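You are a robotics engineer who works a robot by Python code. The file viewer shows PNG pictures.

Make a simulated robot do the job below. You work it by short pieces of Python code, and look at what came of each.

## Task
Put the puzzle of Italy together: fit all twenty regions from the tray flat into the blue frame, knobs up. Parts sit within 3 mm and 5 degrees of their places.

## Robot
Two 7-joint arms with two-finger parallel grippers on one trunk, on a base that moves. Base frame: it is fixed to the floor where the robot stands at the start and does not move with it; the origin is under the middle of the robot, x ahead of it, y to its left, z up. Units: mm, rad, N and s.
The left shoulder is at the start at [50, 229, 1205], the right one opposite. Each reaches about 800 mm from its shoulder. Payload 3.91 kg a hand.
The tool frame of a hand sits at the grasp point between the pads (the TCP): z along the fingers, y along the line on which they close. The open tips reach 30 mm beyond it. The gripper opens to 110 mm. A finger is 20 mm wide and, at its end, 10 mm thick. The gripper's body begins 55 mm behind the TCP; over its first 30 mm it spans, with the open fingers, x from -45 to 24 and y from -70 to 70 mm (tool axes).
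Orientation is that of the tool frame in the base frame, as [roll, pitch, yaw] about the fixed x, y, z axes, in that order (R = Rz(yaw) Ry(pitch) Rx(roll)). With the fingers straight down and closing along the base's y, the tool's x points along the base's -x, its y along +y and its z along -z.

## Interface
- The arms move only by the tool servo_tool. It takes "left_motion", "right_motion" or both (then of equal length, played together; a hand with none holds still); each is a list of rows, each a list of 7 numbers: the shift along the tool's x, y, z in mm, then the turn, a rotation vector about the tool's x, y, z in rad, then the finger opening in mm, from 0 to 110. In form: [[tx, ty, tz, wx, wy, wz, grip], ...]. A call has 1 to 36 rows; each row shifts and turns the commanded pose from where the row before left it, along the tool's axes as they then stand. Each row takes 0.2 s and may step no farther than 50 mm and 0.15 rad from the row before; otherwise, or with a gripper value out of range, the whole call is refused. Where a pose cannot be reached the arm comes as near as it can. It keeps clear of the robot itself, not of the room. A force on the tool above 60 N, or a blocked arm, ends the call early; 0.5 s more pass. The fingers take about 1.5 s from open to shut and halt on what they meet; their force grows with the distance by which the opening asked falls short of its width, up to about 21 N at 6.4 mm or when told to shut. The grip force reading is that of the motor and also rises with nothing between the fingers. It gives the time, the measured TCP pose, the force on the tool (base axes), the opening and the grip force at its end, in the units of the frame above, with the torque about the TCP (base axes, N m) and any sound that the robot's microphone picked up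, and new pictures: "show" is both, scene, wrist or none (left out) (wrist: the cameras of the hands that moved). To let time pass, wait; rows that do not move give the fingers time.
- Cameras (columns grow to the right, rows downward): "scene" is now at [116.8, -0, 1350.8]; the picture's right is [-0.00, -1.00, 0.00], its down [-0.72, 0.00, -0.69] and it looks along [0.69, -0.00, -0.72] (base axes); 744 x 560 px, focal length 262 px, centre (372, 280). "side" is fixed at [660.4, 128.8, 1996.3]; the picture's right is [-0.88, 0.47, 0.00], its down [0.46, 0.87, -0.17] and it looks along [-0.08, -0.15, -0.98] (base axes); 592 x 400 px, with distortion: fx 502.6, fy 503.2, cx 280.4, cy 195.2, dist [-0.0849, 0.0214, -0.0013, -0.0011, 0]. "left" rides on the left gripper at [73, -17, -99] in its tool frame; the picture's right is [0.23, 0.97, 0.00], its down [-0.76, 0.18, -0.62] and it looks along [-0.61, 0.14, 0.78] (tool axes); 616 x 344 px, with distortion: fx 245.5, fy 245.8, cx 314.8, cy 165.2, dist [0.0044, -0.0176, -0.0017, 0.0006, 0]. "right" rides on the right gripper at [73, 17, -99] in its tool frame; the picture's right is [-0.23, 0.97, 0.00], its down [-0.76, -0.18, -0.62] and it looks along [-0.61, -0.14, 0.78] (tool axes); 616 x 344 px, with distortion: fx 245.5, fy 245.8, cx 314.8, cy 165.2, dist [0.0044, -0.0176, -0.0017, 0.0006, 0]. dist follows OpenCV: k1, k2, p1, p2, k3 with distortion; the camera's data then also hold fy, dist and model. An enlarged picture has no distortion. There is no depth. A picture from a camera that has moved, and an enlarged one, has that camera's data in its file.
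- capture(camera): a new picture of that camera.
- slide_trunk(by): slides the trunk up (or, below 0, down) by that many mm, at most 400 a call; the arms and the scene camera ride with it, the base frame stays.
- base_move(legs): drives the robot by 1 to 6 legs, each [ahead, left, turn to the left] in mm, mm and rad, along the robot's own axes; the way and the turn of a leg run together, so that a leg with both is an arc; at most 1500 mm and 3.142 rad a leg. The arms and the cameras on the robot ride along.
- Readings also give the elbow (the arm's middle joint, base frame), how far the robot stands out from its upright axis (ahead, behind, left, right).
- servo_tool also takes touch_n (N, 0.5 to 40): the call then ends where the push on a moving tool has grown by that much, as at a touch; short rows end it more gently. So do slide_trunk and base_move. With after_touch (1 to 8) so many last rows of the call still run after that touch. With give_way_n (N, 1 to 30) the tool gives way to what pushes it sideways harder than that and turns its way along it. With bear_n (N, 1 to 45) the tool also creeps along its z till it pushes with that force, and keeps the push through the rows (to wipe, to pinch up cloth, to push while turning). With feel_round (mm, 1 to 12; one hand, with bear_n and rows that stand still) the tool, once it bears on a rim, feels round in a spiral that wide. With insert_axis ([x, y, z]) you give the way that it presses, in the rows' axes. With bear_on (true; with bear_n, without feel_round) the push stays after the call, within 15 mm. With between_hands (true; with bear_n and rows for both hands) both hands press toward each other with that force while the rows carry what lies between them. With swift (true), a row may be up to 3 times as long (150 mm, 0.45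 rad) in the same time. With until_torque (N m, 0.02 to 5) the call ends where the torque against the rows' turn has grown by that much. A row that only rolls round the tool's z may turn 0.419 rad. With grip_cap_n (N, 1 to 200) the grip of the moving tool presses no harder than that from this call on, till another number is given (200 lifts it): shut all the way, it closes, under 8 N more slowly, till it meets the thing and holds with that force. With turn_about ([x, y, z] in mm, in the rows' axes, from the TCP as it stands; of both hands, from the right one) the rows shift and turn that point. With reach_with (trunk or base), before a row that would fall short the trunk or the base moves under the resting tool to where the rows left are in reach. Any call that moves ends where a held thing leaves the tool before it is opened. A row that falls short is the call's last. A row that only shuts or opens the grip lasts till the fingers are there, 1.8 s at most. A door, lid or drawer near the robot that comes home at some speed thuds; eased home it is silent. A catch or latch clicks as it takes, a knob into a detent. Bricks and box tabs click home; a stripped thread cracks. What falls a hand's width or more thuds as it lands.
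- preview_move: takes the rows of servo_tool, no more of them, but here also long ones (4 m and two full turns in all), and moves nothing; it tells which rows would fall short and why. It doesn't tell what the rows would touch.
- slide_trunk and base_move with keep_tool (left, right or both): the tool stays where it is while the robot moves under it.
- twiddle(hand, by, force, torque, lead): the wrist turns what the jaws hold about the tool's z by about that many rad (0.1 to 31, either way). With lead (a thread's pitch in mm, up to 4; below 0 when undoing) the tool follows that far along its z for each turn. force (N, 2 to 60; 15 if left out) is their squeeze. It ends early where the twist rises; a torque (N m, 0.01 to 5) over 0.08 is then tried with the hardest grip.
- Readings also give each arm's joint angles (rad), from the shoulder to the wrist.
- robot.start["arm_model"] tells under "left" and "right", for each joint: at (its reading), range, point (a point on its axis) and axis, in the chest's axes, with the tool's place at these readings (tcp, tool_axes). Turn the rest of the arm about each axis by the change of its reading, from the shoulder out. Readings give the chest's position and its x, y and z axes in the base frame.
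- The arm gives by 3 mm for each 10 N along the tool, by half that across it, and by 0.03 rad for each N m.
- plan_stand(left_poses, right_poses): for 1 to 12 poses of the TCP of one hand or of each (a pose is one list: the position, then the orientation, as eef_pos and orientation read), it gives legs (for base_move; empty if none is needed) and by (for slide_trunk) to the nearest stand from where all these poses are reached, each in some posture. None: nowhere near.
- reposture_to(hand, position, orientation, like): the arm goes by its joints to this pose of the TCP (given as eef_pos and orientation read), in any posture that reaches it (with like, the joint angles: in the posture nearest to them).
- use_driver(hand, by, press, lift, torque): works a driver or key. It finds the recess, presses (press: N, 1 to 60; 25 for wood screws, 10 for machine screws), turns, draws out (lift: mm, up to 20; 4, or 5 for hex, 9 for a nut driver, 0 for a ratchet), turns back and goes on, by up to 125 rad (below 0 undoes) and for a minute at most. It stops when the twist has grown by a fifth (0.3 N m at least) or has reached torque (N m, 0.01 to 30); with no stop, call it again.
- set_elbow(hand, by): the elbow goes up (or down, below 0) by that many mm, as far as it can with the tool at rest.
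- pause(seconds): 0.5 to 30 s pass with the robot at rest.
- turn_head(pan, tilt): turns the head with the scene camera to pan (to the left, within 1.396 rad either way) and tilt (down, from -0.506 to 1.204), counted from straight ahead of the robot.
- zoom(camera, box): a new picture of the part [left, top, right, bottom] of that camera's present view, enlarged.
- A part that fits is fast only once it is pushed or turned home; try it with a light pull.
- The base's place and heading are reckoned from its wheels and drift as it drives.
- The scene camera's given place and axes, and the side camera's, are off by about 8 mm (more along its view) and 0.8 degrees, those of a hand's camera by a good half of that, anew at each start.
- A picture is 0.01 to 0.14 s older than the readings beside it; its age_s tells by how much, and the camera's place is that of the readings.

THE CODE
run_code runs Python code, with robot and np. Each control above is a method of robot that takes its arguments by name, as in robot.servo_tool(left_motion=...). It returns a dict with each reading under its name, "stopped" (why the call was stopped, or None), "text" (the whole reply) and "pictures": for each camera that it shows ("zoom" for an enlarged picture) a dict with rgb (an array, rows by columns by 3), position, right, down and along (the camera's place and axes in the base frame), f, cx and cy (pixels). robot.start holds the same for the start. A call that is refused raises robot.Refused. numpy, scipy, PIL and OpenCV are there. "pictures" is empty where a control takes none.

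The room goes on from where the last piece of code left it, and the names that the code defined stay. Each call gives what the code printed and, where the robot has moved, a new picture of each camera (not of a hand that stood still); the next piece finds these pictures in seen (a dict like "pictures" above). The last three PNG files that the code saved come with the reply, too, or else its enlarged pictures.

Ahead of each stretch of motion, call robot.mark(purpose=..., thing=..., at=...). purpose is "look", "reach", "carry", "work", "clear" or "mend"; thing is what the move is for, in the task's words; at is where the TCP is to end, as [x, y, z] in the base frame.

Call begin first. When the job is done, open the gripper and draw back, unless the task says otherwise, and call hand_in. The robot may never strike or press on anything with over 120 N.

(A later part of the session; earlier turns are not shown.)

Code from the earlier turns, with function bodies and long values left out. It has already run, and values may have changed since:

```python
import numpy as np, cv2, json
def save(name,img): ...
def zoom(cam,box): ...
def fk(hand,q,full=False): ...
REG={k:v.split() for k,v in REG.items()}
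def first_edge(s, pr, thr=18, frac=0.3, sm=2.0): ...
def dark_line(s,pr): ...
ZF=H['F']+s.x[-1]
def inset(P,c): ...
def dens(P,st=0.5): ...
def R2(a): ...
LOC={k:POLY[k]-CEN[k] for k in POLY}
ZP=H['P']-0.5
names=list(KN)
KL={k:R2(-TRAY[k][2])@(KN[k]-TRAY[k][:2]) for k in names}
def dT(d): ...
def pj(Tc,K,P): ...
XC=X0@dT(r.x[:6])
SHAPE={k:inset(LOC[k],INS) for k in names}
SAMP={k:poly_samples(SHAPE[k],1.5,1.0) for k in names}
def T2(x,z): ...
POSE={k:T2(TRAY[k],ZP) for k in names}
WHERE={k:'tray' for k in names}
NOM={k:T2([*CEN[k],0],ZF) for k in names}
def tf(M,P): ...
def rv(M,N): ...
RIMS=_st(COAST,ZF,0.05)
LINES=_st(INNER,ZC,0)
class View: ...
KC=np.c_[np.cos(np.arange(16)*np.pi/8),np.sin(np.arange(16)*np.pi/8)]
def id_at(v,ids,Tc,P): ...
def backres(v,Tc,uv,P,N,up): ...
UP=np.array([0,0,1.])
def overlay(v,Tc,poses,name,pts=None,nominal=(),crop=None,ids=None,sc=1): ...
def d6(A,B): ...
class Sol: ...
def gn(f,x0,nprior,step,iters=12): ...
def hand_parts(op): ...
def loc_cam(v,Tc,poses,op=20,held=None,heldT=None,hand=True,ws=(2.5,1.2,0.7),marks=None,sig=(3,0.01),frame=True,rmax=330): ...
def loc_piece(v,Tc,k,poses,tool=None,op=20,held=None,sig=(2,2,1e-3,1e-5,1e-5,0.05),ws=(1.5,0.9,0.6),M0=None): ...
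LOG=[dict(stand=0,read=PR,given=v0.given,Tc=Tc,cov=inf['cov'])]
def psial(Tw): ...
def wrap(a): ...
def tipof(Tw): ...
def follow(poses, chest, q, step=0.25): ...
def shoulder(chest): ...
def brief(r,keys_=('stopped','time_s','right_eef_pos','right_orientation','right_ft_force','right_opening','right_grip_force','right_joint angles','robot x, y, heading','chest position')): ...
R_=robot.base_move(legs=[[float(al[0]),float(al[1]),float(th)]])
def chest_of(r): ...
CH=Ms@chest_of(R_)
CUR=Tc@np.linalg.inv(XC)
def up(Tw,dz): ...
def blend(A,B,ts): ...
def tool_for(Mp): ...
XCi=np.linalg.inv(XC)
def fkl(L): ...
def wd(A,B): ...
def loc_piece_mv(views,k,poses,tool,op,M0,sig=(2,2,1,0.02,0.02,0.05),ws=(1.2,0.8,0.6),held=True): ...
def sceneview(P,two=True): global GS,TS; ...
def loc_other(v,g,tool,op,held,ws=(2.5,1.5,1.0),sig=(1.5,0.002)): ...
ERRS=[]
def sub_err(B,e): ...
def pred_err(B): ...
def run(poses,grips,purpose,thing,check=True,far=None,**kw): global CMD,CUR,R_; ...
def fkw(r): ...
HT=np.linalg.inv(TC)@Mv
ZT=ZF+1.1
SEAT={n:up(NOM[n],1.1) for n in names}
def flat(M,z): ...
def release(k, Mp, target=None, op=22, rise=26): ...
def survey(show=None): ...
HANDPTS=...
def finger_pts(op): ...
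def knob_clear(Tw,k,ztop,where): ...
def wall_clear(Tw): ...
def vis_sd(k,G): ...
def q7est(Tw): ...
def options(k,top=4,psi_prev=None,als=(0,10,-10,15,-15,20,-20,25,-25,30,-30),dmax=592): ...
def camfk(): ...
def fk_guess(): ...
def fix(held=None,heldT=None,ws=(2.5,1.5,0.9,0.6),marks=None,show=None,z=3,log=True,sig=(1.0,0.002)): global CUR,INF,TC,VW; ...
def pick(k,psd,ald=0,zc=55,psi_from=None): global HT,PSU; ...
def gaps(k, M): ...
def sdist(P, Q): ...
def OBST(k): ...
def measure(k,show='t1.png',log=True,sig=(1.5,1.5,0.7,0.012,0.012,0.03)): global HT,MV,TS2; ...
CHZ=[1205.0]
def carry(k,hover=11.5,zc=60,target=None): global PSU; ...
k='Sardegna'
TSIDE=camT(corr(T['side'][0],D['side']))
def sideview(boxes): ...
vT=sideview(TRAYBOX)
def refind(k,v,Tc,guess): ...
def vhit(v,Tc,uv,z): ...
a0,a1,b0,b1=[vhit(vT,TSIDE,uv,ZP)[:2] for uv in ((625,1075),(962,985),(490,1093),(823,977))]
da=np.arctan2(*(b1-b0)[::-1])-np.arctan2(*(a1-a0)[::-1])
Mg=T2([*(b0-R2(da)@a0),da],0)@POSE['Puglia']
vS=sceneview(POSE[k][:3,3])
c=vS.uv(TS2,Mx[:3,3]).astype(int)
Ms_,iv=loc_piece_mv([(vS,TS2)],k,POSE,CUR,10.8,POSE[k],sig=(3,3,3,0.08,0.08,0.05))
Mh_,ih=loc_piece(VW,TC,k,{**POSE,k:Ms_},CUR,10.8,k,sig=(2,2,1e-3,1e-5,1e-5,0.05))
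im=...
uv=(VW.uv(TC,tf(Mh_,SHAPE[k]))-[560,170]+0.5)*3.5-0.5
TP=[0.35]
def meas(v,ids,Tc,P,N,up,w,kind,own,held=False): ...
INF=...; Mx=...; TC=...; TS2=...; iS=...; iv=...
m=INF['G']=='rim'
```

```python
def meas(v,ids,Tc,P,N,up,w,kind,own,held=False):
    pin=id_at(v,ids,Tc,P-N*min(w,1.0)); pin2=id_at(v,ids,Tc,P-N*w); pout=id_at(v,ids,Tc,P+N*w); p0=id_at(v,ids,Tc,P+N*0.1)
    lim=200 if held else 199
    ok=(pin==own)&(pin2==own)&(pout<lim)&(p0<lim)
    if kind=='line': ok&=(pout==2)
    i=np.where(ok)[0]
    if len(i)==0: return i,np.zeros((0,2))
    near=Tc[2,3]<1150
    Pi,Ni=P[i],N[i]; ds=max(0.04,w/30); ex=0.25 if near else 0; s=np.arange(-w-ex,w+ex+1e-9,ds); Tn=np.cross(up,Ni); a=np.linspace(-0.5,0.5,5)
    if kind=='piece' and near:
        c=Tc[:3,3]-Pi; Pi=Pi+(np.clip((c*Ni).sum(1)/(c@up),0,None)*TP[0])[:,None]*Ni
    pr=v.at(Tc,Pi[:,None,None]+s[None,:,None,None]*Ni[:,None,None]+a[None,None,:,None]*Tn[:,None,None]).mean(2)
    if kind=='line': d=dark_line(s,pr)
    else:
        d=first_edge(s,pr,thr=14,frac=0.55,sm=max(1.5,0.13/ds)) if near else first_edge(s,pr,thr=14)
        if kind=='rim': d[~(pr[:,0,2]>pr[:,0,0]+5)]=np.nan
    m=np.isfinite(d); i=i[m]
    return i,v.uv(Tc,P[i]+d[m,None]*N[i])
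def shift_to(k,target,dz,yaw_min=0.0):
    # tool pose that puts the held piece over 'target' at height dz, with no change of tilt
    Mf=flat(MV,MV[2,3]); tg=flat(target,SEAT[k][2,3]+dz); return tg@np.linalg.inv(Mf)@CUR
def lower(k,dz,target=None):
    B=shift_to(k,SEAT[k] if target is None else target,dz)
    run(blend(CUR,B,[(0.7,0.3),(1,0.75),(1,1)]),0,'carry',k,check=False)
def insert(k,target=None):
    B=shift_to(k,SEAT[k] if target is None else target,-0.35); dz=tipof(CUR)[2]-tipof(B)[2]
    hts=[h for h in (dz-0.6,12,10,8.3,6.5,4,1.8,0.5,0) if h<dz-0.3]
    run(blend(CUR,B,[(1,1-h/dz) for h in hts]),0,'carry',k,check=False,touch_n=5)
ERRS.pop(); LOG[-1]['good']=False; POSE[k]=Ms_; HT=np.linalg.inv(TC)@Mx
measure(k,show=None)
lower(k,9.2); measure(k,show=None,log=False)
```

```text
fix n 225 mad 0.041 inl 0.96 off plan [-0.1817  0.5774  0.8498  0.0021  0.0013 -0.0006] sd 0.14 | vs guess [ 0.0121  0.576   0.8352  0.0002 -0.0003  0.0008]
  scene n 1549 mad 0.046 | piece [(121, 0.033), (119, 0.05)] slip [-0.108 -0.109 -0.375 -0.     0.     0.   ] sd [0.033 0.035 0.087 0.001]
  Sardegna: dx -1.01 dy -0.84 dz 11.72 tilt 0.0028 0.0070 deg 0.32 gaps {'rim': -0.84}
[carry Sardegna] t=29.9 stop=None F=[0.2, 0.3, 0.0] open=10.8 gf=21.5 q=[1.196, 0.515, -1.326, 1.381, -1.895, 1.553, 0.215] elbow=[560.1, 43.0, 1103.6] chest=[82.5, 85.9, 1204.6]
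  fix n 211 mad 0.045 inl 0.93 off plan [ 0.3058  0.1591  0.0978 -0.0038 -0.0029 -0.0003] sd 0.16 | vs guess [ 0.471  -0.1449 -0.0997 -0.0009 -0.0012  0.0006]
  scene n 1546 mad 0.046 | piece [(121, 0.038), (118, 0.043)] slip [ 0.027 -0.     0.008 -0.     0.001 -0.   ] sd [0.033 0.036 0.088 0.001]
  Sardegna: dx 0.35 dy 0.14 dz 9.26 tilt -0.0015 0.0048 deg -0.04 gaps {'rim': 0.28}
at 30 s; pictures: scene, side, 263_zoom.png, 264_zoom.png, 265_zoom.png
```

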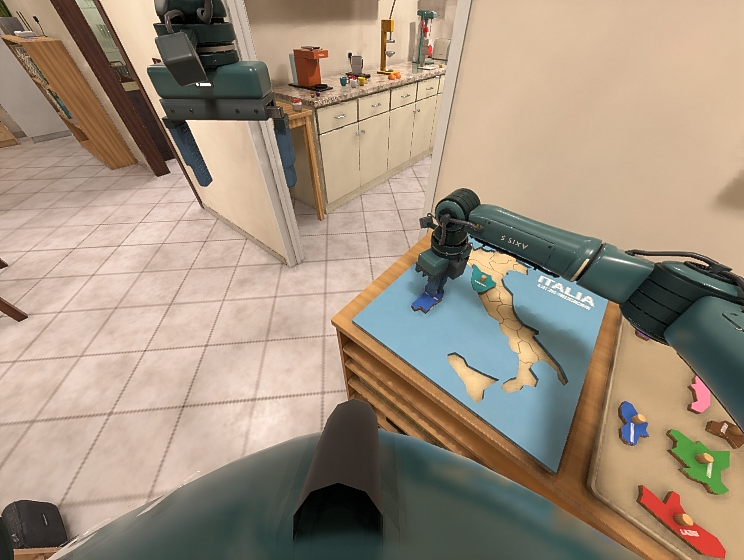

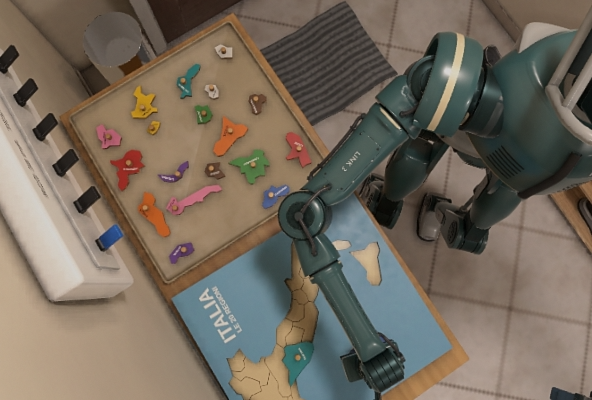

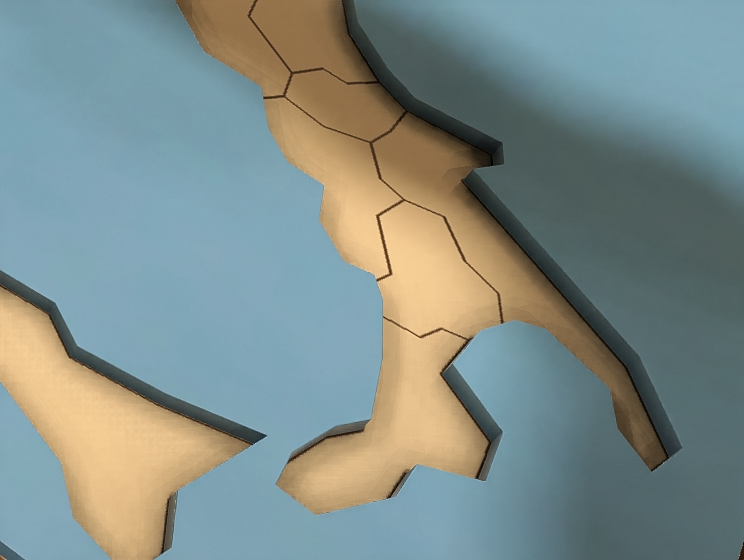

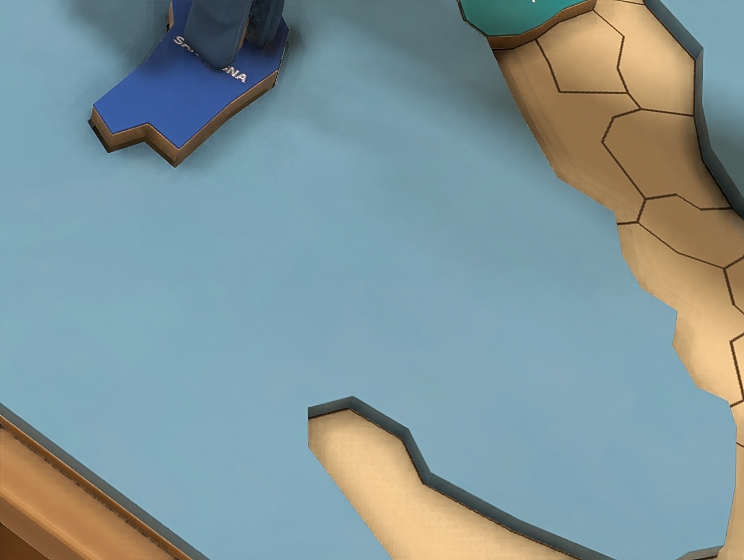

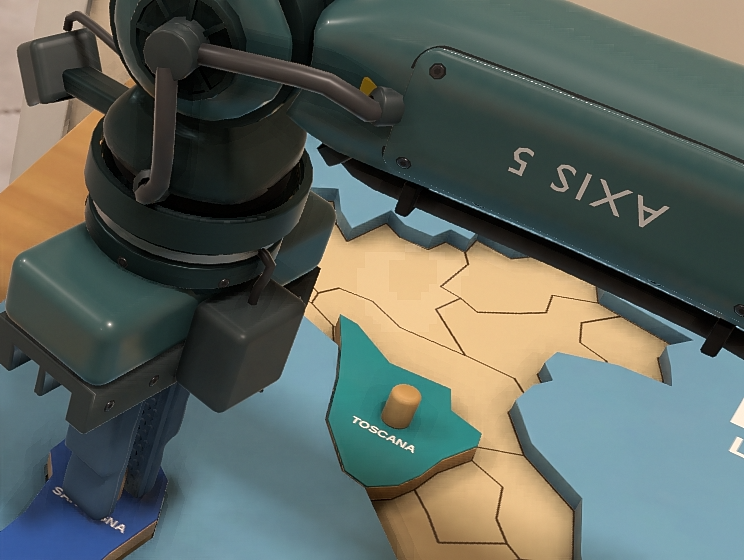

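```python
def release(k,op=22,rise=26):
    B=up(CUR,max(0,R_['right_ft_force'][2]-0.5)/3.3*0.5)
    run([B]+[up(B,rise*t) for t in (0.12,0.45,0.82,1)],[op]*5,'clear',k,check=False)
    POSE[k]=flat(MV,ZT); WHERE[k]='frame'
def tray_check():
    left=[n for n in names if WHERE[n]=='tray']
    if not left: return
    v=View([zoom('side',b) for b in ([85,100,233,200],[120,175,268,275],[170,25,318,125],[180,115,328,215])]); bad=[]
    for n in left:
        M,i=loc_piece(v,TSIDE,n,POSE,None,20,None,ws=(2,1.4)); 
        if i['n']<0.6*len(SAMP[n][0]) or i['mad']>0.2 or np.abs(i['d'][:2]).max()>0.6: bad.append((n,i['n'],round(i['mad'],2),i['d'][:2].round(1)))
    print('  tray: unclear or moved:',bad)
def finish(k):
    d=measure(k,log=False)
    if abs(d[2])<0.7 and np.abs(d[3:5]).max()<0.02:
        release(k); survey(); return True
    print('NOT SEATED'); return False
insert(k); finish(k); tray_check()
```

```text
[carry Sardegna] t=31.5 stop=None F=[-0.5, -0.6, 1.2] open=10.8 gf=20.9 q=[1.183, 0.51, -1.333, 1.368, -1.906, 1.536, 0.211] elbow=[558.7, 46.2, 1102.2] chest=[82.4, 85.8, 1204.6]
  fix n 144 mad 0.036 inl 0.93 off plan [-0.1345  0.4282  0.2211 -0.0013 -0.0025 -0.0007] sd 0.19 | vs guess [-0.5536  0.1976 -0.04   -0.001  -0.0017  0.0017]
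  scene n 1351 mad 0.045 | piece [(122, 0.035), (116, 0.058)] slip [ 0.055  0.019  0.371  0.007 -0.002  0.   ] sd [0.034 0.036 0.087 0.001]
  Sardegna: dx -0.06 dy 0.45 dz 0.18 tilt 0.0040 0.0006 deg -0.02 gaps {'rim': 0.16}
[clear Sardegna] t=33.1 stop=None F=[-0.8, 0.2, -0.1] open=21.8 gf=0.0 q=[1.22, 0.52, -1.316, 1.401, -1.88, 1.585, 0.225] elbow=[562.5, 46.3, 1112.7] chest=[82.4, 85.9, 1204.5]
  fix n 354 mad 0.047 inl 0.97 off plan [-0.315  -0.1082 -0.3691  0.0006 -0.0004  0.0001] sd 0.12 | vs guess [ 0.2656 -0.0089  0.1993  0.0001 -0.0015 -0.001 ]
    Sardegna n 123 mad 0.039 dx -0.25 dy 0.34 deg -0.08 max 0.48 bias 0.11
    Toscana n 145 mad 0.027 dx -0.33 dy -0.54 deg 0.11 max 0.71 bias 0.05
  tray: unclear or moved: [('Marche', 101, 0.24, array([ 0.1, -0. ])), ('Veneto', 97, 0.13, array([-0.2, -0. ]))]
at 33 s; pictures: scene, right, side, t1.png
```

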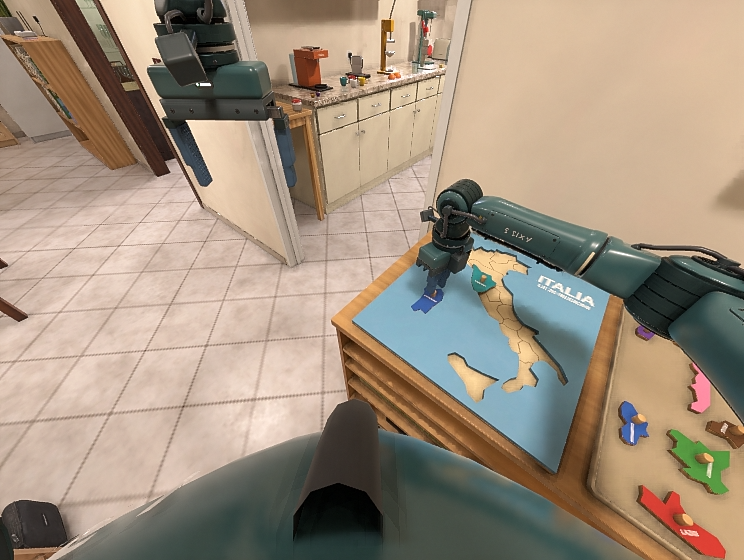

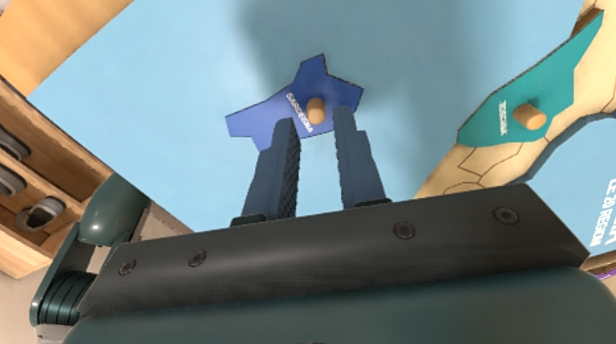

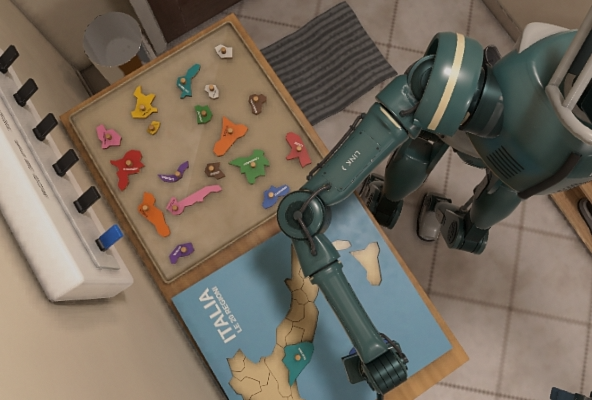

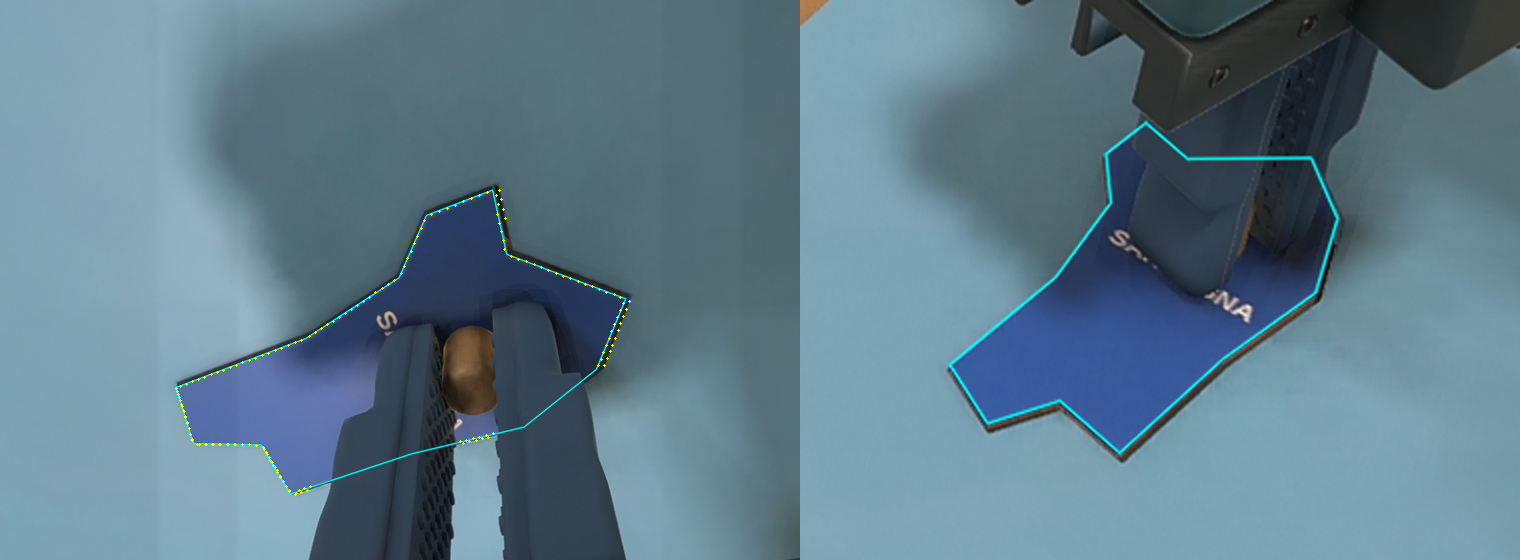

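```python
import inspect
def idmap(v,Tc,poses,tool=None,op=20,held=None):
    ids=np.zeros(v.im.shape[:2],np.uint8); ids[:]=1
    def fill(P,val,hull=False):
        c=(P-Tc[:3,3])@Tc[:3,2]
        if c.min()<3:
            if not hull: return
            Q=[p for p,d in zip(P,c) if d>=3]+[p+(q-p)*(d-3.01)/(d-e) for p,d in zip(P,c) if d>3.01 for q,e in zip(P,c) if e<3]
            if len(Q)<3: return
            P=np.array(Q)
        uv=np.round(np.clip(v.uv(Tc,P),-1e5,1e5)*8).astype(np.int32)
        if hull: uv=cv2.convexHull(uv)
        cv2.fillPoly(ids,[uv],int(val),cv2.LINE_8,3)
    for n in names: fill(tf(NOM[n],LOC[n]),2)
    def piece(n,M,walls):
        top=tf(M,SHAPE[n])
        if walls and M[2,3]>ZT+1:
            bot=top-min(8.8,M[2,3]-ZF)*M[:3,2]
            for i in range(len(top)): fill(np.array([top[i-1],top[i],bot[i],bot[i-1]]),walls)
        fill(top,10+names.index(n))
    def knob(n,M):
        b=tf(M,KL[n]+6.4*KC); fill(np.vstack([b,b+16.2*M[:3,2]]),200,True)
    rest=[n for n in poses if n!=held]
    for n in rest: piece(n,poses[n],0)
    for n in rest: knob(n,poses[n])
    if held:
        kn=ids==200; piece(held,poses[held],199)
        Mh=poses[held]
        for n in rest:   # knobs that stand between the camera and the held piece
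            if WHERE[n]=='frame' and np.linalg.norm(tf(poses[n],KL[n])[:2]-Tc[:2,3])<np.linalg.norm(Mh[:2,3]-Tc[:2,3])+30 and Mh[2,3]<ZT+16:
                b=tf(poses[n],KL[n]+6.4*KC); t=b+[0,0,16.2]; b[:,2]=max(Mh[2,3],b[0,2]); fill(np.vstack([b,t]),200,True)
        knob(held,Mh)
    if tool is not None:
        for B in hand_parts(op): fill(tf(tool,B),201,True)
        if Tc[2,3]>1150:
            for B in (HANDPTS[:8],HANDPTS[8:16],HANDPTS[16:24],HANDPTS[24:]): fill(tf(tool,B),201,True)
            F=fkw(R_); _,_,pts,_=fk('right',R_['right_joint angles'],True); pts=tf(CH,pts); sph=np.vstack([np.c_[KC,0*KC[:,0]],np.c_[KC[:,0],0*KC[:,0],KC[:,1]],np.c_[0*KC[:,0],KC]])
            for a,b,r_ in ((pts[3],pts[5],55),(pts[1],pts[3],65)): fill(np.vstack([a+r_*sph,b+r_*sph]),201,True)
    ids[~cv2.erode(v.valid.astype(np.uint8),np.ones((5,5),np.uint8),borderValue=0).astype(bool)]=202
    return ids
def loc_other(v,g,tool,op,held,ws=(2.5,1.5,1.0),sig=(1.5,0.002),pieces=False):
    T0=g.copy(); Tc=g.copy()
    for w in ws:
        ids=idmap(v,Tc,POSE,tool,op,held); Ps=[];Ns=[];Us=[]
        for P,N,kd,own in [(RIMS[0],RIMS[1],'rim',1),(LINES[0],LINES[1],'line',2)]+[(tf(POSE[n],SAMP[n][0]),rv(POSE[n],SAMP[n][1]),'piece',10+names.index(n)) for n in names if WHERE[n]=='frame' and pieces]:
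            i,uv=meas(v,ids,Tc,P,N,UP,max(w,1.4) if kd=='line' else w,kd,own); Ps.append(P[i]);Ns.append(N[i]);Us.append(uv)
        P,N,Uv=np.vstack(Ps),np.vstack(Ns),np.vstack(Us); sg=0.15*max(1,w/1.2)
        f=lambda x:np.r_[backres(v,T0@dT(x),Uv,P,N,UP)/sg,2*x[:3]/sig[0],2*x[3:]/sig[1]]
        r=gn(f,d6(T0,Tc),6,[.01,.01,.01,1e-4,1e-4,1e-4]); Tc=T0@dT(r.x)
    return Tc,dict(n=len(Uv),mad=float(np.median(np.abs(r.fun[:-6]))*sg),uv=Uv,d=r.x)
def scene_cam(v,held,ws=(3,2,1.3,1.0)):
    global TS2
    g=TS2.copy(); g[2,3]+=R_['chest position'][2]-CHZ[0]; CHZ[0]=R_['chest position'][2]
    TS2,iS=loc_other(v,g,CUR,R_['right_opening'],held,ws=ws); return iS
SIDEBOX=[[x,y,x+99,y+67] for x,y in ((205,333),(255,333),(262,275),(270,222),(320,320),(330,228))]
def frame_survey(held=None,quiet=False,zfree=False,show=None):
    global VSC,VSI,TSI
    bx=[]
    for Q in ([560,140,ZF],[510,250,ZF],[770,350,ZF],[720,240,ZF]):
        c=pj(TS2,(261.9,372,280),np.array(Q)); b=np.array([c[0]-62,c[1]-46.5,c[0]+62,c[1]+46.5]); bx.append(b+np.tile([max(0,-b[0])+min(0,744-b[2]),max(0,-b[1])+min(0,560-b[3])],2))
    VSC=View([zoom('scene',b) for b in bx]); iS=scene_cam(VSC,held); VSI=sideview(SIDEBOX); TSI,iD=loc_other(VSI,TSIDE,CUR,R_['right_opening'],held,ws=(1.5,1.0),sig=(0.3,0.0003))
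    line=[]
    for n in names:
        if WHERE[n]!='frame': continue
        M,iv=loc_piece_mv([(VSC,TS2),(VSI,TSI)],n,POSE,CUR,R_['right_opening'],POSE[n],sig=(0.8,0.8,1.0 if zfree else 1e-3,0.02 if zfree else 1e-5,0.02 if zfree else 1e-5,0.02),ws=(1.0,0.7),held=False)
        d=d6(SEAT[n],M); mv=np.linalg.norm(tf(M,SHAPE[n])-tf(POSE[n],SHAPE[n]),axis=1).max(); ok=sum(f[0] for f in iv['fit'])>0.45*len(SAMP[n][0]) and max(f[1] for f in iv['fit'])<0.2
        if ok and not zfree: POSE[n]=M
        if zfree: print('   ',n,iv['fit'],'dx %.2f dy %.2f dz %.2f tilt %.3f %.3f deg %.2f'%(*d[:5],np.degrees(d[5])))
        elif not quiet or mv>0.25 or not ok: line.append('%s(%.2f,%.2f,%.2f°%s)'%(n,d[0],d[1],np.degrees(d[5]),'' if ok else ' ?%s'%iv['fit']))
    print('  seated:',' '.join(line),'| cams',iS['n'],round(iS['mad'],3),iD['n'],round(iD['mad'],3))
def best_target(k):
    # nominal place, nudged to keep clear of the rim and the seated neighbours
    ob=OBST(k); P=dens(inset(LOC[k],0.62),1.0); rad=np.linalg.norm(P,axis=1).max(); G0=tf(SEAT[k],P)[:,:2]; rows=[]
    for nm,Q,sg in ob:
        d=sdist(G0,Q)*sg; m=d<2.5; gx=(sdist(G0[m]+[.02,0],Q)*sg-d[m])/.02; gy=(sdist(G0[m]+[0,.02],Q)*sg-d[m])/.02
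        rows.append(np.c_[d[m],gx,gy,(P[m,0]*gy-P[m,1]*gx)/rad])
    A=np.vstack(rows)
    if len(A)==0: return SEAT[k]
    from scipy.optimize import minimize
    f=lambda x:np.log(np.exp(-(A[:,0]+A[:,1:]@x)/0.12).sum()+np.exp(-0.75/0.12)*50)*0.12+1.2*(x@x)
    x=minimize(f,np.zeros(3)).x; return SEAT[k]@T2([x[0],x[1],x[2]/rad],0)
k='Puglia'; o=options(k,4); print(*o,sep='\n')
pick(k,o[0][1],o[0][2],zc=62); frame_survey(k); frame_survey(k,zfree=True)
TG=best_target(k); print(d6(SEAT[k],TG).round(4),gaps(k,TG))
carry(k,hover=15,zc=66); measure(k)
```

```text
(np.float64(0.84), -90, 0, {'d': [530.0, 409.0], 'az': [-54.0, -16.0], 'q7': [-1.2, -1.2], 'wall': 28, 'knob': np.float64(37.2), 'vis': np.float64(0.1)})
(np.float64(0.98), -100, 0, {'d': [530.0, 409.0], 'az': [-54.0, -16.0], 'q7': [-1.0, -1.1], 'wall': 28, 'knob': np.float64(37.4), 'vis': np.float64(0.1)})
(np.float64(0.98), -80, 0, {'d': [530.0, 409.0], 'az': [-54.0, -16.0], 'q7': [-1.3, -1.4], 'wall': 28, 'knob': np.float64(38.1), 'vis': np.float64(0.11)})
(np.float64(1.21), -70, 0, {'d': [530.0, 409.0], 'az': [-54.0, -16.0], 'q7': [-1.5, -1.6], 'wall': 28, 'knob': np.float64(40.2), 'vis': np.float64(0.1)})
[reach Puglia] t=38.2 stop=None F=[0.0, 0.2, 0.3] open=10.6 gf=20.9 q=[0.895, 1.489, -1.236, 1.171, -1.48, 1.234, -1.134] elbow=[521.0, -234.5, 1183.8] chest=[82.5, 85.9, 1204.6]
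  fix n 392 mad 0.097 inl 0.96 off plan [ 0.0401 -0.3524 -0.2873  0.0027  0.0025 -0.0024] sd 0.14 | vs guess [-0.1949  0.5284 -0.1333  0.0006  0.0029  0.0004]
  in hand n 145 mad 0.041 moved [ 0.198  0.14  -0.002] knob in tool [ 0.23  0.2  32.21]
  seated: Sardegna(-0.19,0.42,-0.09°) Toscana(-0.20,-0.36,0.07°) | cams 1841 0.045 1566 0.073
    Sardegna [(160, 0.084), (163, 0.072)] dx -0.24 dy 0.36 dz 0.26 tilt -0.001 -0.002 deg -0.09
    Toscana [(165, 0.054), (165, 0.052)] dx -0.22 dy -0.37 dz 0.04 tilt 0.002 -0.001 deg 0.10
  seated:  | cams 1841 0.044 1566 0.074
[-0.0339  0.0601  0.      0.      0.      0.0007] {'rim': 0.58}
[carry Puglia] t=42.0 stop=None F=[0.1, 0.4, -0.1] open=10.6 gf=21.0 q=[1.091, 1.15, -1.293, 1.82, -1.791, 1.459, -1.203] elbow=[565.6, -146.5, 1142.0] chest=[81.6, 84.3, 1202.7]
  fix n 594 mad 0.043 inl 0.95 off plan [ 0.3134 -0.5306  0.3526  0.0007  0.0017  0.0024] sd 0.14 | vs guess [ 0.0025 -0.5909  0.4942  0.0015  0.001   0.001 ]
  scene n 1305 mad 0.052 | piece [(145, 0.04), (156, 0.078)] slip [ 0.057 -0.278 -0.517 -0.003 -0.004 -0.   ] sd [0.093 0.078 0.149 0.001]
  Puglia: dx 0.44 dy -0.84 dz 14.90 tilt -0.0028 -0.0024 deg 0.13 gaps {'rim': -0.45}
at 42 s; pictures: scene, right, side, t1.png
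```

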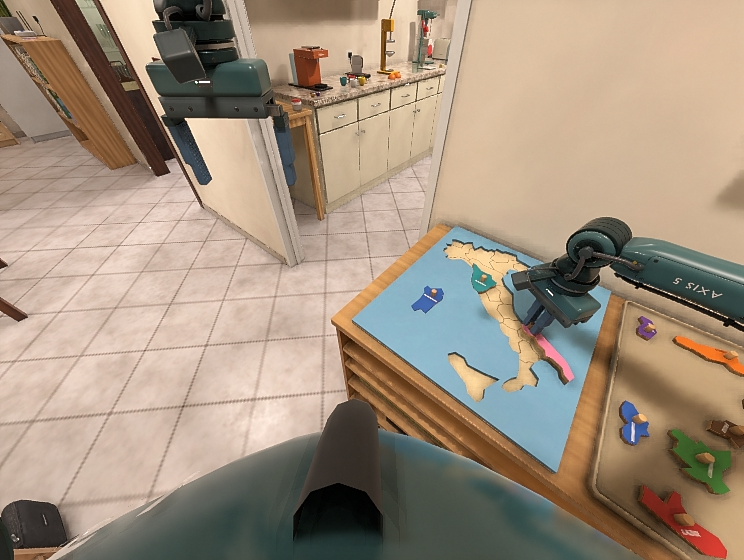

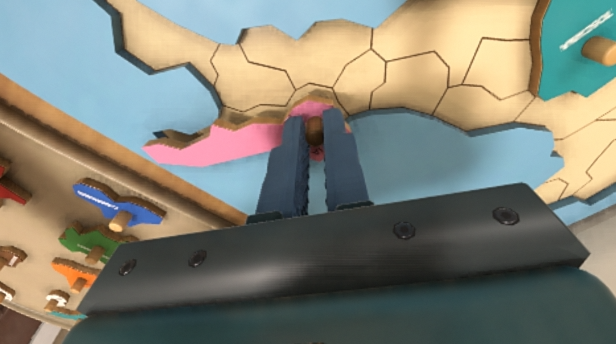

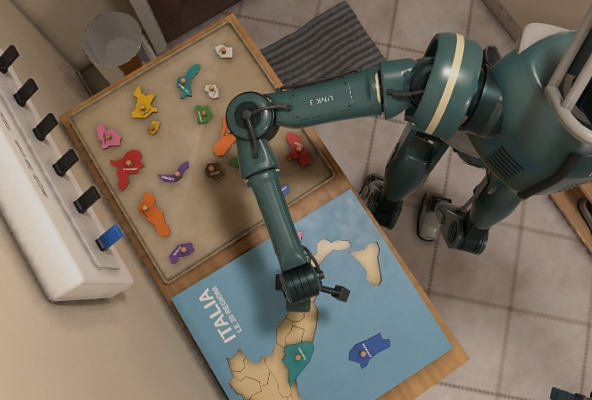

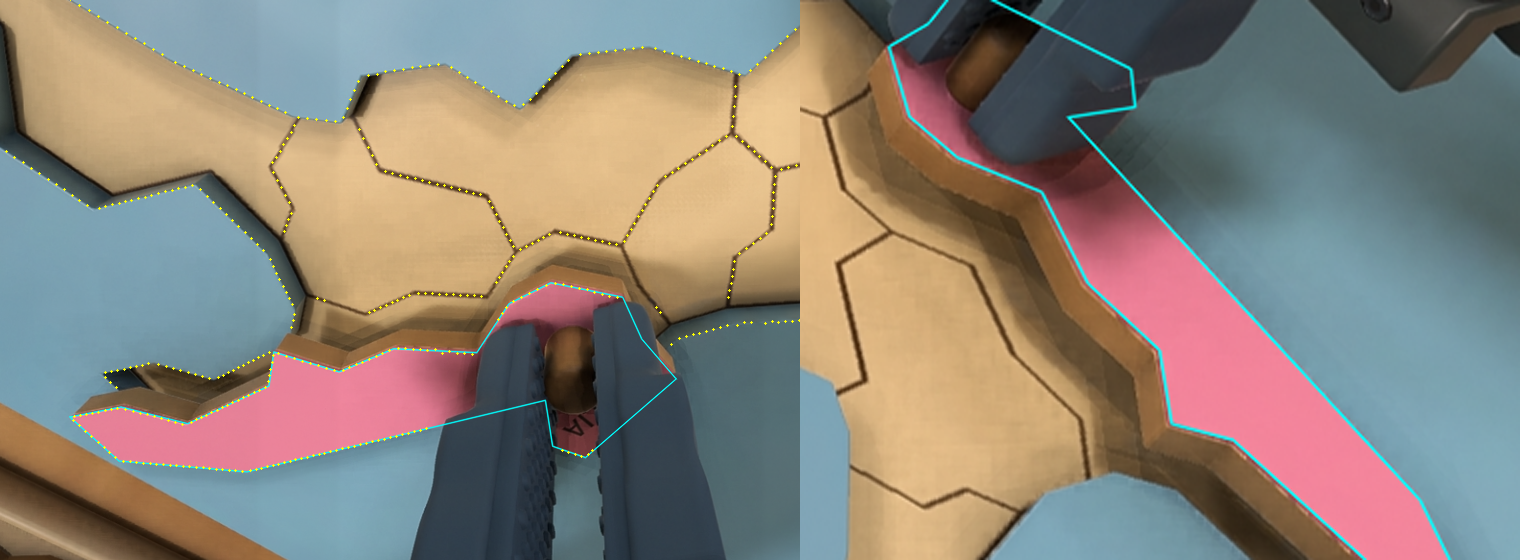

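```python
def seat(k,TG=None,low=None,ok=0.08):
    TG=best_target(k) if TG is None else TG
    nb=len(OBST(k))>1; low=(10.3 if nb else 9.2) if low is None else low
    lower(k,low,TG); measure(k,log=False); g=gaps(k,MV); gm=min(list(g.values())+[9])
    if gm<-0.25: print('too far off, look'); return False
    insert(k,TG)
    return finish(k)
seat(k,TG)
```

```text
[carry Puglia] t=42.9 stop=None F=[1.4, -0.7, -0.8] open=10.6 gf=20.9 q=[1.082, 1.145, -1.299, 1.815, -1.799, 1.449, -1.201] elbow=[562.4, -145.1, 1140.0] chest=[81.6, 84.3, 1202.7]
  fix n 557 mad 0.041 inl 0.97 off plan [-0.3481 -0.1806  0.1021  0.0003  0.      0.001 ] sd 0.15 | vs guess [0.0872 0.2421 0.5692 0.0041 0.0002 0.0008]
  scene n 1285 mad 0.053 | piece [(145, 0.043), (155, 0.057)] slip [-0.06   0.121  0.181  0.001  0.     0.001] sd [0.093 0.079 0.154 0.001]
  Puglia: dx -0.38 dy -0.02 dz 9.44 tilt -0.0016 -0.0024 deg 0.13 gaps {'rim': 0.26}
[carry Puglia] t=44.5 stop=None F=[0.4, 0.1, 0.5] open=10.6 gf=21.7 q=[1.066, 1.136, -1.306, 1.799, -1.812, 1.429, -1.204] elbow=[564.0, -143.1, 1132.2] chest=[81.5, 84.3, 1202.7]
  fix n 608 mad 0.050 inl 0.97 off plan [0.5041 0.592  0.4285 0.0017 0.0011 0.0015] sd 0.11 | vs guess [0.0869 0.4089 0.8296 0.006  0.0012 0.0021]
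  scene n 1324 mad 0.055 | piece [(145, 0.038), (155, 0.055)] slip [-0.111  0.17   0.27   0.001 -0.002  0.001] sd [0.095 0.075 0.159 0.001]
  Puglia: dx 0.46 dy 0.78 dz 0.23 tilt 0.0011 -0.0034 deg 0.21 gaps {'rim': 0.14}
[clear Puglia] t=46.1 stop=None F=[-0.2, 1.1, 1.1] open=21.7 gf=0.0 q=[1.105, 1.152, -1.278, 1.829, -1.778, 1.487, -1.199] elbow=[563.7, -146.7, 1143.9] chest=[81.6, 84.3, 1202.7]
  fix n 680 mad 0.062 inl 0.94 off plan [-0.1992  0.075  -0.3059 -0.0005 -0.0008 -0.0002] sd 0.13 | vs guess [0.2243 0.0077 0.2564 0.0034 0.0006 0.0008]
    Puglia n 177 mad 0.054 dx 0.48 dy 0.79 deg -0.03 max 0.94 bias 0.05
    Toscana n 65 mad 0.036 dx -0.11 dy -0.41 deg -0.07 max 0.47 bias 0.06
at 46 s; pictures: scene, right, side, t1.png
```

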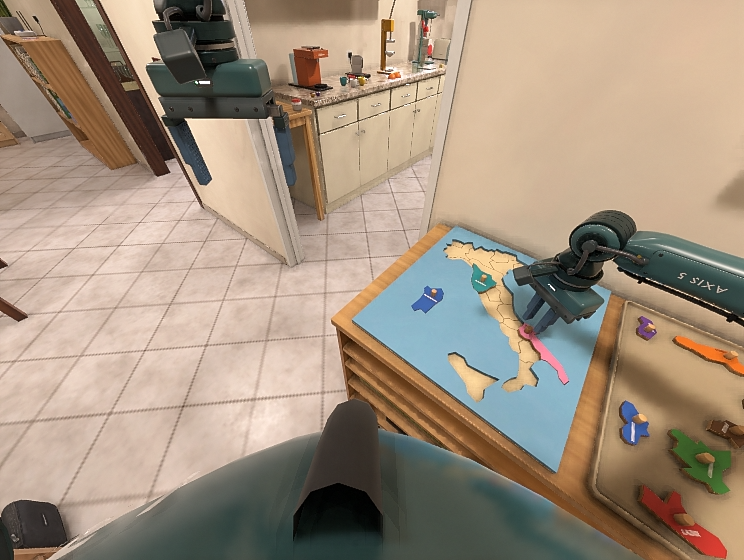

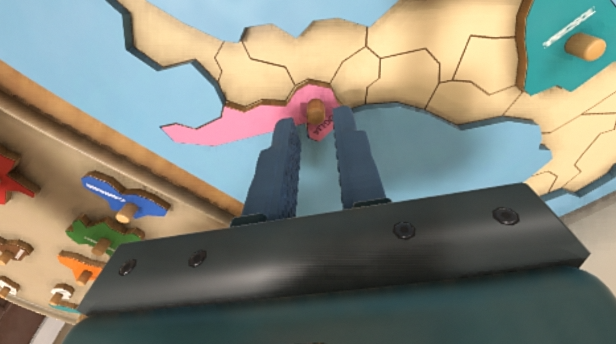

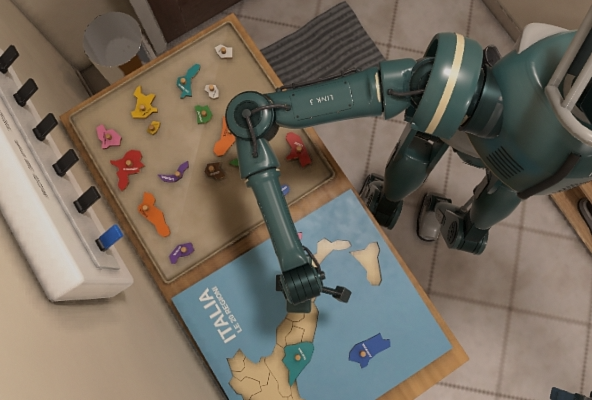

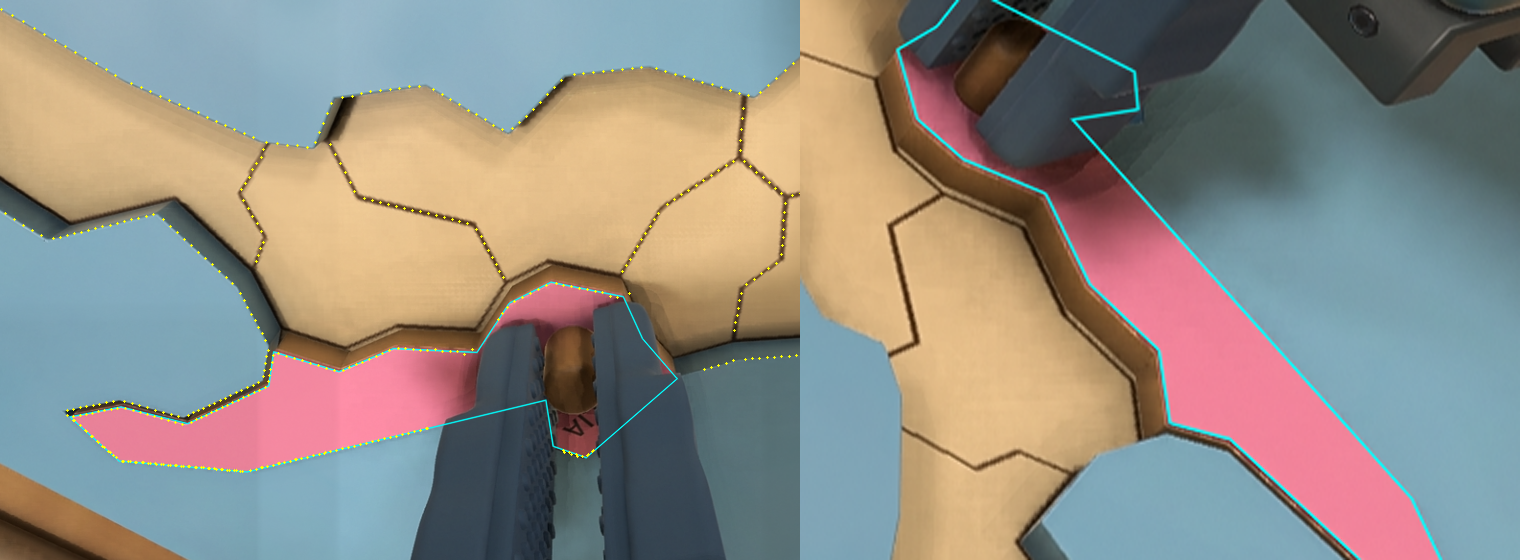

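```python
Ls=[L for L in LOG if 'chain' in L]; prev=None
for L in Ls:
    q=np.array(L['q']); e=wd(L['chain'],L['Tc']@XCi); ef=wd(L['chain'],fkl(L))
    dq=None if prev is None else ((q-prev)*1000).round().astype(int)
    print(tipof(L['chain']).round(1),'cam',e[:3].round(2),(e[3:]*1000).round(1),'fk',ef[:3].round(2),(ef[3:]*1000).round(1),'Fz',L['F'][2],dq if dq is not None and np.abs(dq).max()<200 else 'far'); prev=q
```

```text
[ 520.8 -349.9  896.3] cam [-0.85  0.61  0.41] [-0.2 -6.1 -4.2] fk [ 0.44  1.18 -0.82] [ 3.1 -4.8 -0.8] Fz -0.3 far
[ 521.1 -350.1  871.8] cam [-0.2   1.21  0.55] [-3.2  4.5 -1. ] fk [ 0.77  1.59 -0.6 ] [0.5 0.5 2. ] Fz 0.6 [ -98  -80  -85  -35   61 -157   -2]
[694.6 288.3 889.6] cam [0.22 1.29 2.08] [ 0.1 -3.4 -1.4] fk [0.32 1.61 1.12] [ 3.1 -5.1 -0.8] Fz -0.1 far
[694.9 287.9 871.5] cam [0.29 0.98 3.73] [ 2.9 -1.6  1.8] fk [0.69 1.43 2.46] [ 6.8 -5.5  3.8] Fz 4.8 [-24 -13  -6 -32  -4 -30 -18]
[694.9 288.2 898.7] cam [-0.24  0.46  1.97] [-1.   4.7  3.1] fk [-0.09  0.64  0.48] [2.  2.1 3.9] Fz 0.2 [38 13 11 27 18 56 11]
[ 733.5 -276.1  871.4] cam [-0.3   0.6   0.28] [ 0.3  2.4 -3.7] fk [ 0.49  1.15 -0.49] [ 3.5  0.9 -0.7] Fz 0.6 far
[566.8 346.  884. ] cam [-0.53 -0.1   1.33] [2.1 4.2 2.4] fk [-0.49  0.22  0.12] [6.1 2.5 3.2] Fz -0.2 far
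[566.8 346.  884. ] cam [-0.71  0.48  2.18] [4.2 5.5 1.8] fk [-0.49  0.22  0.12] [6.1 2.5 3.2] Fz -0.2 [0 0 0 0 0 0 0]
[567.8 346.7 881.5] cam [-0.41  0.64  2.28] [0.3 2.6 1.5] fk [-0.65  0.84  0.77] [3.4 0.5 3. ] Fz 0.0 [  0  -7  -3 -12  -3  -2   2]
[567.5 346.6 871.9] cam [-0.54  1.07  2.5 ] [-1.   0.2  0.8] fk [0.1  0.98 0.97] [ 2.3 -1.3  1.1] Fz 1.2 [-13  -5  -7 -13 -11 -17  -4]
[567.5 346.6 898. ] cam [-0.86  0.96  2.13] [-0.4 -0.2  0.9] fk [-0.91  1.03  0.38] [ 1.9 -1.7  3.7] Fz -0.1 [37 10 17 33 26 49 14]
[ 787.3 -130.3  871.5] cam [-0.14  0.36  0.42] [ 2.7  3.4 -4.8] fk [ 0.72  0.24 -0.55] [ 4.9 -1.7 -3.3] Fz 0.3 far
[622.6 145.9 888.4] cam [0.   0.25 1.97] [2.2 3.1 0.9] fk [0.25 1.   0.05] [4.3 3.2 1.8] Fz -0.1 far
[622.2 146.8 882.7] cam [-0.35  0.07  2.07] [2.5 3.1 1.9] fk [-0.18  0.16 -0.07] [1.8 4.  2.9] Fz -0.8 [ -9  -5  -6  -5  -8 -10   2]
[622.6 146.8 872.9] cam [0.16 0.67 2.5 ] [4.1 4.2 3.4] fk [ 0.3   0.53 -0.03] [1.3 4.1 3. ] Fz 0.5 [-16  -9  -7 -16 -13 -20  -3]
[622.6 146.8 898.9] cam [-0.04  0.74  2.19] [3.6 3.5 3.2] fk [-0.05  0.94  0.1 ] [3.  3.8 4. ] Fz 1.1 [39 16 28 30 34 58  5]
at 46 s; pictures: none, as the robot has not moved
```

```python
from scipy.optimize import minimize
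def gap_rows(k):
    P=dens(inset(LOC[k],0.62),1.0); rad=np.linalg.norm(P,axis=1).max(); G0=tf(SEAT[k],P)[:,:2]; rows=[]
    for nm,Q,sg in OBST(k):
        d=sdist(G0,Q)*sg; m=d<4; gx=(sdist(G0[m]+[.02,0],Q)*sg-d[m])/.02; gy=(sdist(G0[m]+[0,.02],Q)*sg-d[m])/.02
        rows.append(np.c_[d[m],gx,gy,(P[m,0]*gy-P[m,1]*gx)/rad])
    return np.vstack(rows),rad
def entry_target(k):
    A,rad=gap_rows(k)
    f=lambda x:np.log(np.exp(-(A[:,0]+A[:,1:]@x)/0.06).sum()+np.exp(-1.3/0.06)*30)*0.06+0.08*(x@x)+0.1*x[2]**2
    x=minimize(f,np.zeros(3),method='Nelder-Mead',options=dict(xatol=.01,fatol=1e-4,initial_simplex=np.vstack([np.zeros(3),np.eye(3)*.3]))).x
    M=SEAT[k]@T2([x[0],x[1],x[2]/rad],0); return M,min(list(gaps(k,M).values())+[9])
def insert(k,target,final=None):
    B=shift_to(k,target,0.55); dz=tipof(CUR)[2]-tipof(B)[2]
    hts=[h for h in (dz-0.6,12,10.2,8.5,6.8,4.5,2.0,0.6,0) if h<dz-0.3]; hts=[h for j,h in enumerate(hts) if j==0 or h<hts[0]-0.7]
    p=blend(CUR,B,[(1,1-h/dz) for h in hts])
    if final is not None:
        B2=shift_to(k,final,0.55); p=[blend(a,up(B2,h),[float(np.clip((5.5-h)/4.5,0,1))])[0] for a,h in zip(p,hts)]
    run(p,0,'carry',k,check=False,touch_n=5)
def release(k,final,op=22,rise=26):
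    far=np.linalg.norm((tf(flat(final,0),SHAPE[k])-tf(flat(MV,0),SHAPE[k]))[:,:2],axis=1).max(); dz=MV[2,3]-ZT
    trim=far>0.35; tg=final if trim else MV
    B=shift_to(k,tg,0.05); pre=[shift_to(k,tg,max(dz,0.45)),B] if trim else [B]
    run(pre+[B]+[up(B,rise*t) for t in (0.12,0.45,0.82,1)],[0]*len(pre)+[op]*5,'clear',k,check=False)
    POSE[k]=flat(tg,ZT); WHERE[k]='frame'
def finish(k,final):
    d=measure(k,log=False)
    if d[2]<1.6 and np.abs(d[3:5]).max()<0.025 and not R_['stopped']:
        release(k,final); survey(); return True
    print('NOT SEATED'); return False
def fetch(k,opt=None,zc=62):
    global TE,TFIN,ME
    o=options(k,1)[0] if opt is None else opt; print(o)
    pick(k,o[1],o[2],zc=zc); frame_survey(k,quiet=False)
    TE,ME=entry_target(k); TFIN=best_target(k); print('  entry',d6(SEAT[k],TE)[[0,1,5]].round(3),'margin',ME,'final',d6(SEAT[k],TFIN)[[0,1,5]].round(3),gaps(k,TFIN))
    carry(k,hover=12.5 if ME>=0.9 else 14,zc=zc+4,target=TE); measure(k)
def seat(k):
    gm=min(list(gaps(k,MV).values())+[9])
    if ME<0.9 and gm<0.3:
        lower(k,10.3 if len(OBST(k))>1 else 9.2,TE); measure(k,log=False); gm=min(list(gaps(k,MV).values())+[9])
        if gm<-0.3: print('too far off, look'); return False
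    insert(k,TE,TFIN); return finish(k,TFIN)
tray_check()
k='Calabria'; fetch(k)
```

```text
tray: unclear or moved: [('Veneto', 97, 0.14, array([-0.2, -0. ])), ('Campania', 39, 0.11, array([0.2, 0.3])), ('Lombardia', 83, 0.41, array([ 0.4, -0.8])), ('Basilicata', 47, 0.54, array([-1. , -1.5]))]
(np.float64(0.89), -80, 0, {'d': [519.0, 312.0], 'az': [-89.0, -14.0], 'q7': [-1.9, 0.7], 'wall': 203, 'knob': np.float64(43.9), 'vis': np.float64(0.09)})
[reach Calabria] t=51.4 stop=None F=[-0.5, -0.1, 0.4] open=10.7 gf=21.2 q=[1.218, 2.049, -1.948, 1.236, -1.124, 0.995, -1.955] elbow=[390.7, -328.4, 1242.4] chest=[82.0, 84.7, 1205.0]
  fix n 294 mad 0.068 inl 0.97 off plan [-0.3267 -0.4961  0.6793  0.0037 -0.0004  0.004 ] sd 0.11 | vs guess [-0.4642 -0.2776  0.9076  0.0006  0.0005 -0.0021]
  in hand n 92 mad 0.064 moved [-0.083  0.314 -0.006] knob in tool [ 0.6   0.14 33.18]
  seated: Puglia(0.45,0.74,0.02°) Sardegna(-0.18,0.41,-0.08°) Toscana(-0.20,-0.37,0.06°) | cams 1760 0.048 1504 0.078
  entry [0.025 0.003 0.   ] margin 0.6 final [0.023 0.005 0.   ] {'rim': 0.6}
[carry Calabria] t=56.0 stop=None F=[0.1, 0.6, -1.0] open=10.7 gf=20.9 q=[0.829, 1.288, -1.133, 2.224, -1.902, 1.463, 0.761] elbow=[543.5, -194.7, 1142.0] chest=[82.0, 84.7, 1204.7]
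  fix n 352 mad 0.068 inl 0.86 off plan [-0.0006  0.6478  0.3985  0.0008 -0.0012  0.0017] sd 0.15 | vs guess [-0.0382 -0.268   0.2572 -0.0009 -0.0002 -0.0011]
  scene n 1444 mad 0.046 | piece [(92, 0.044), (61, 0.081)] slip [-0.096 -0.074 -0.241 -0.003  0.004  0.001] sd [0.065 0.044 0.18  0.001]
  Calabria: dx -0.08 dy 0.56 dz 14.17 tilt -0.0018 0.0028 deg 0.17 gaps {'rim': -0.05}
at 56 s; pictures: scene, right, side, t1.png
```

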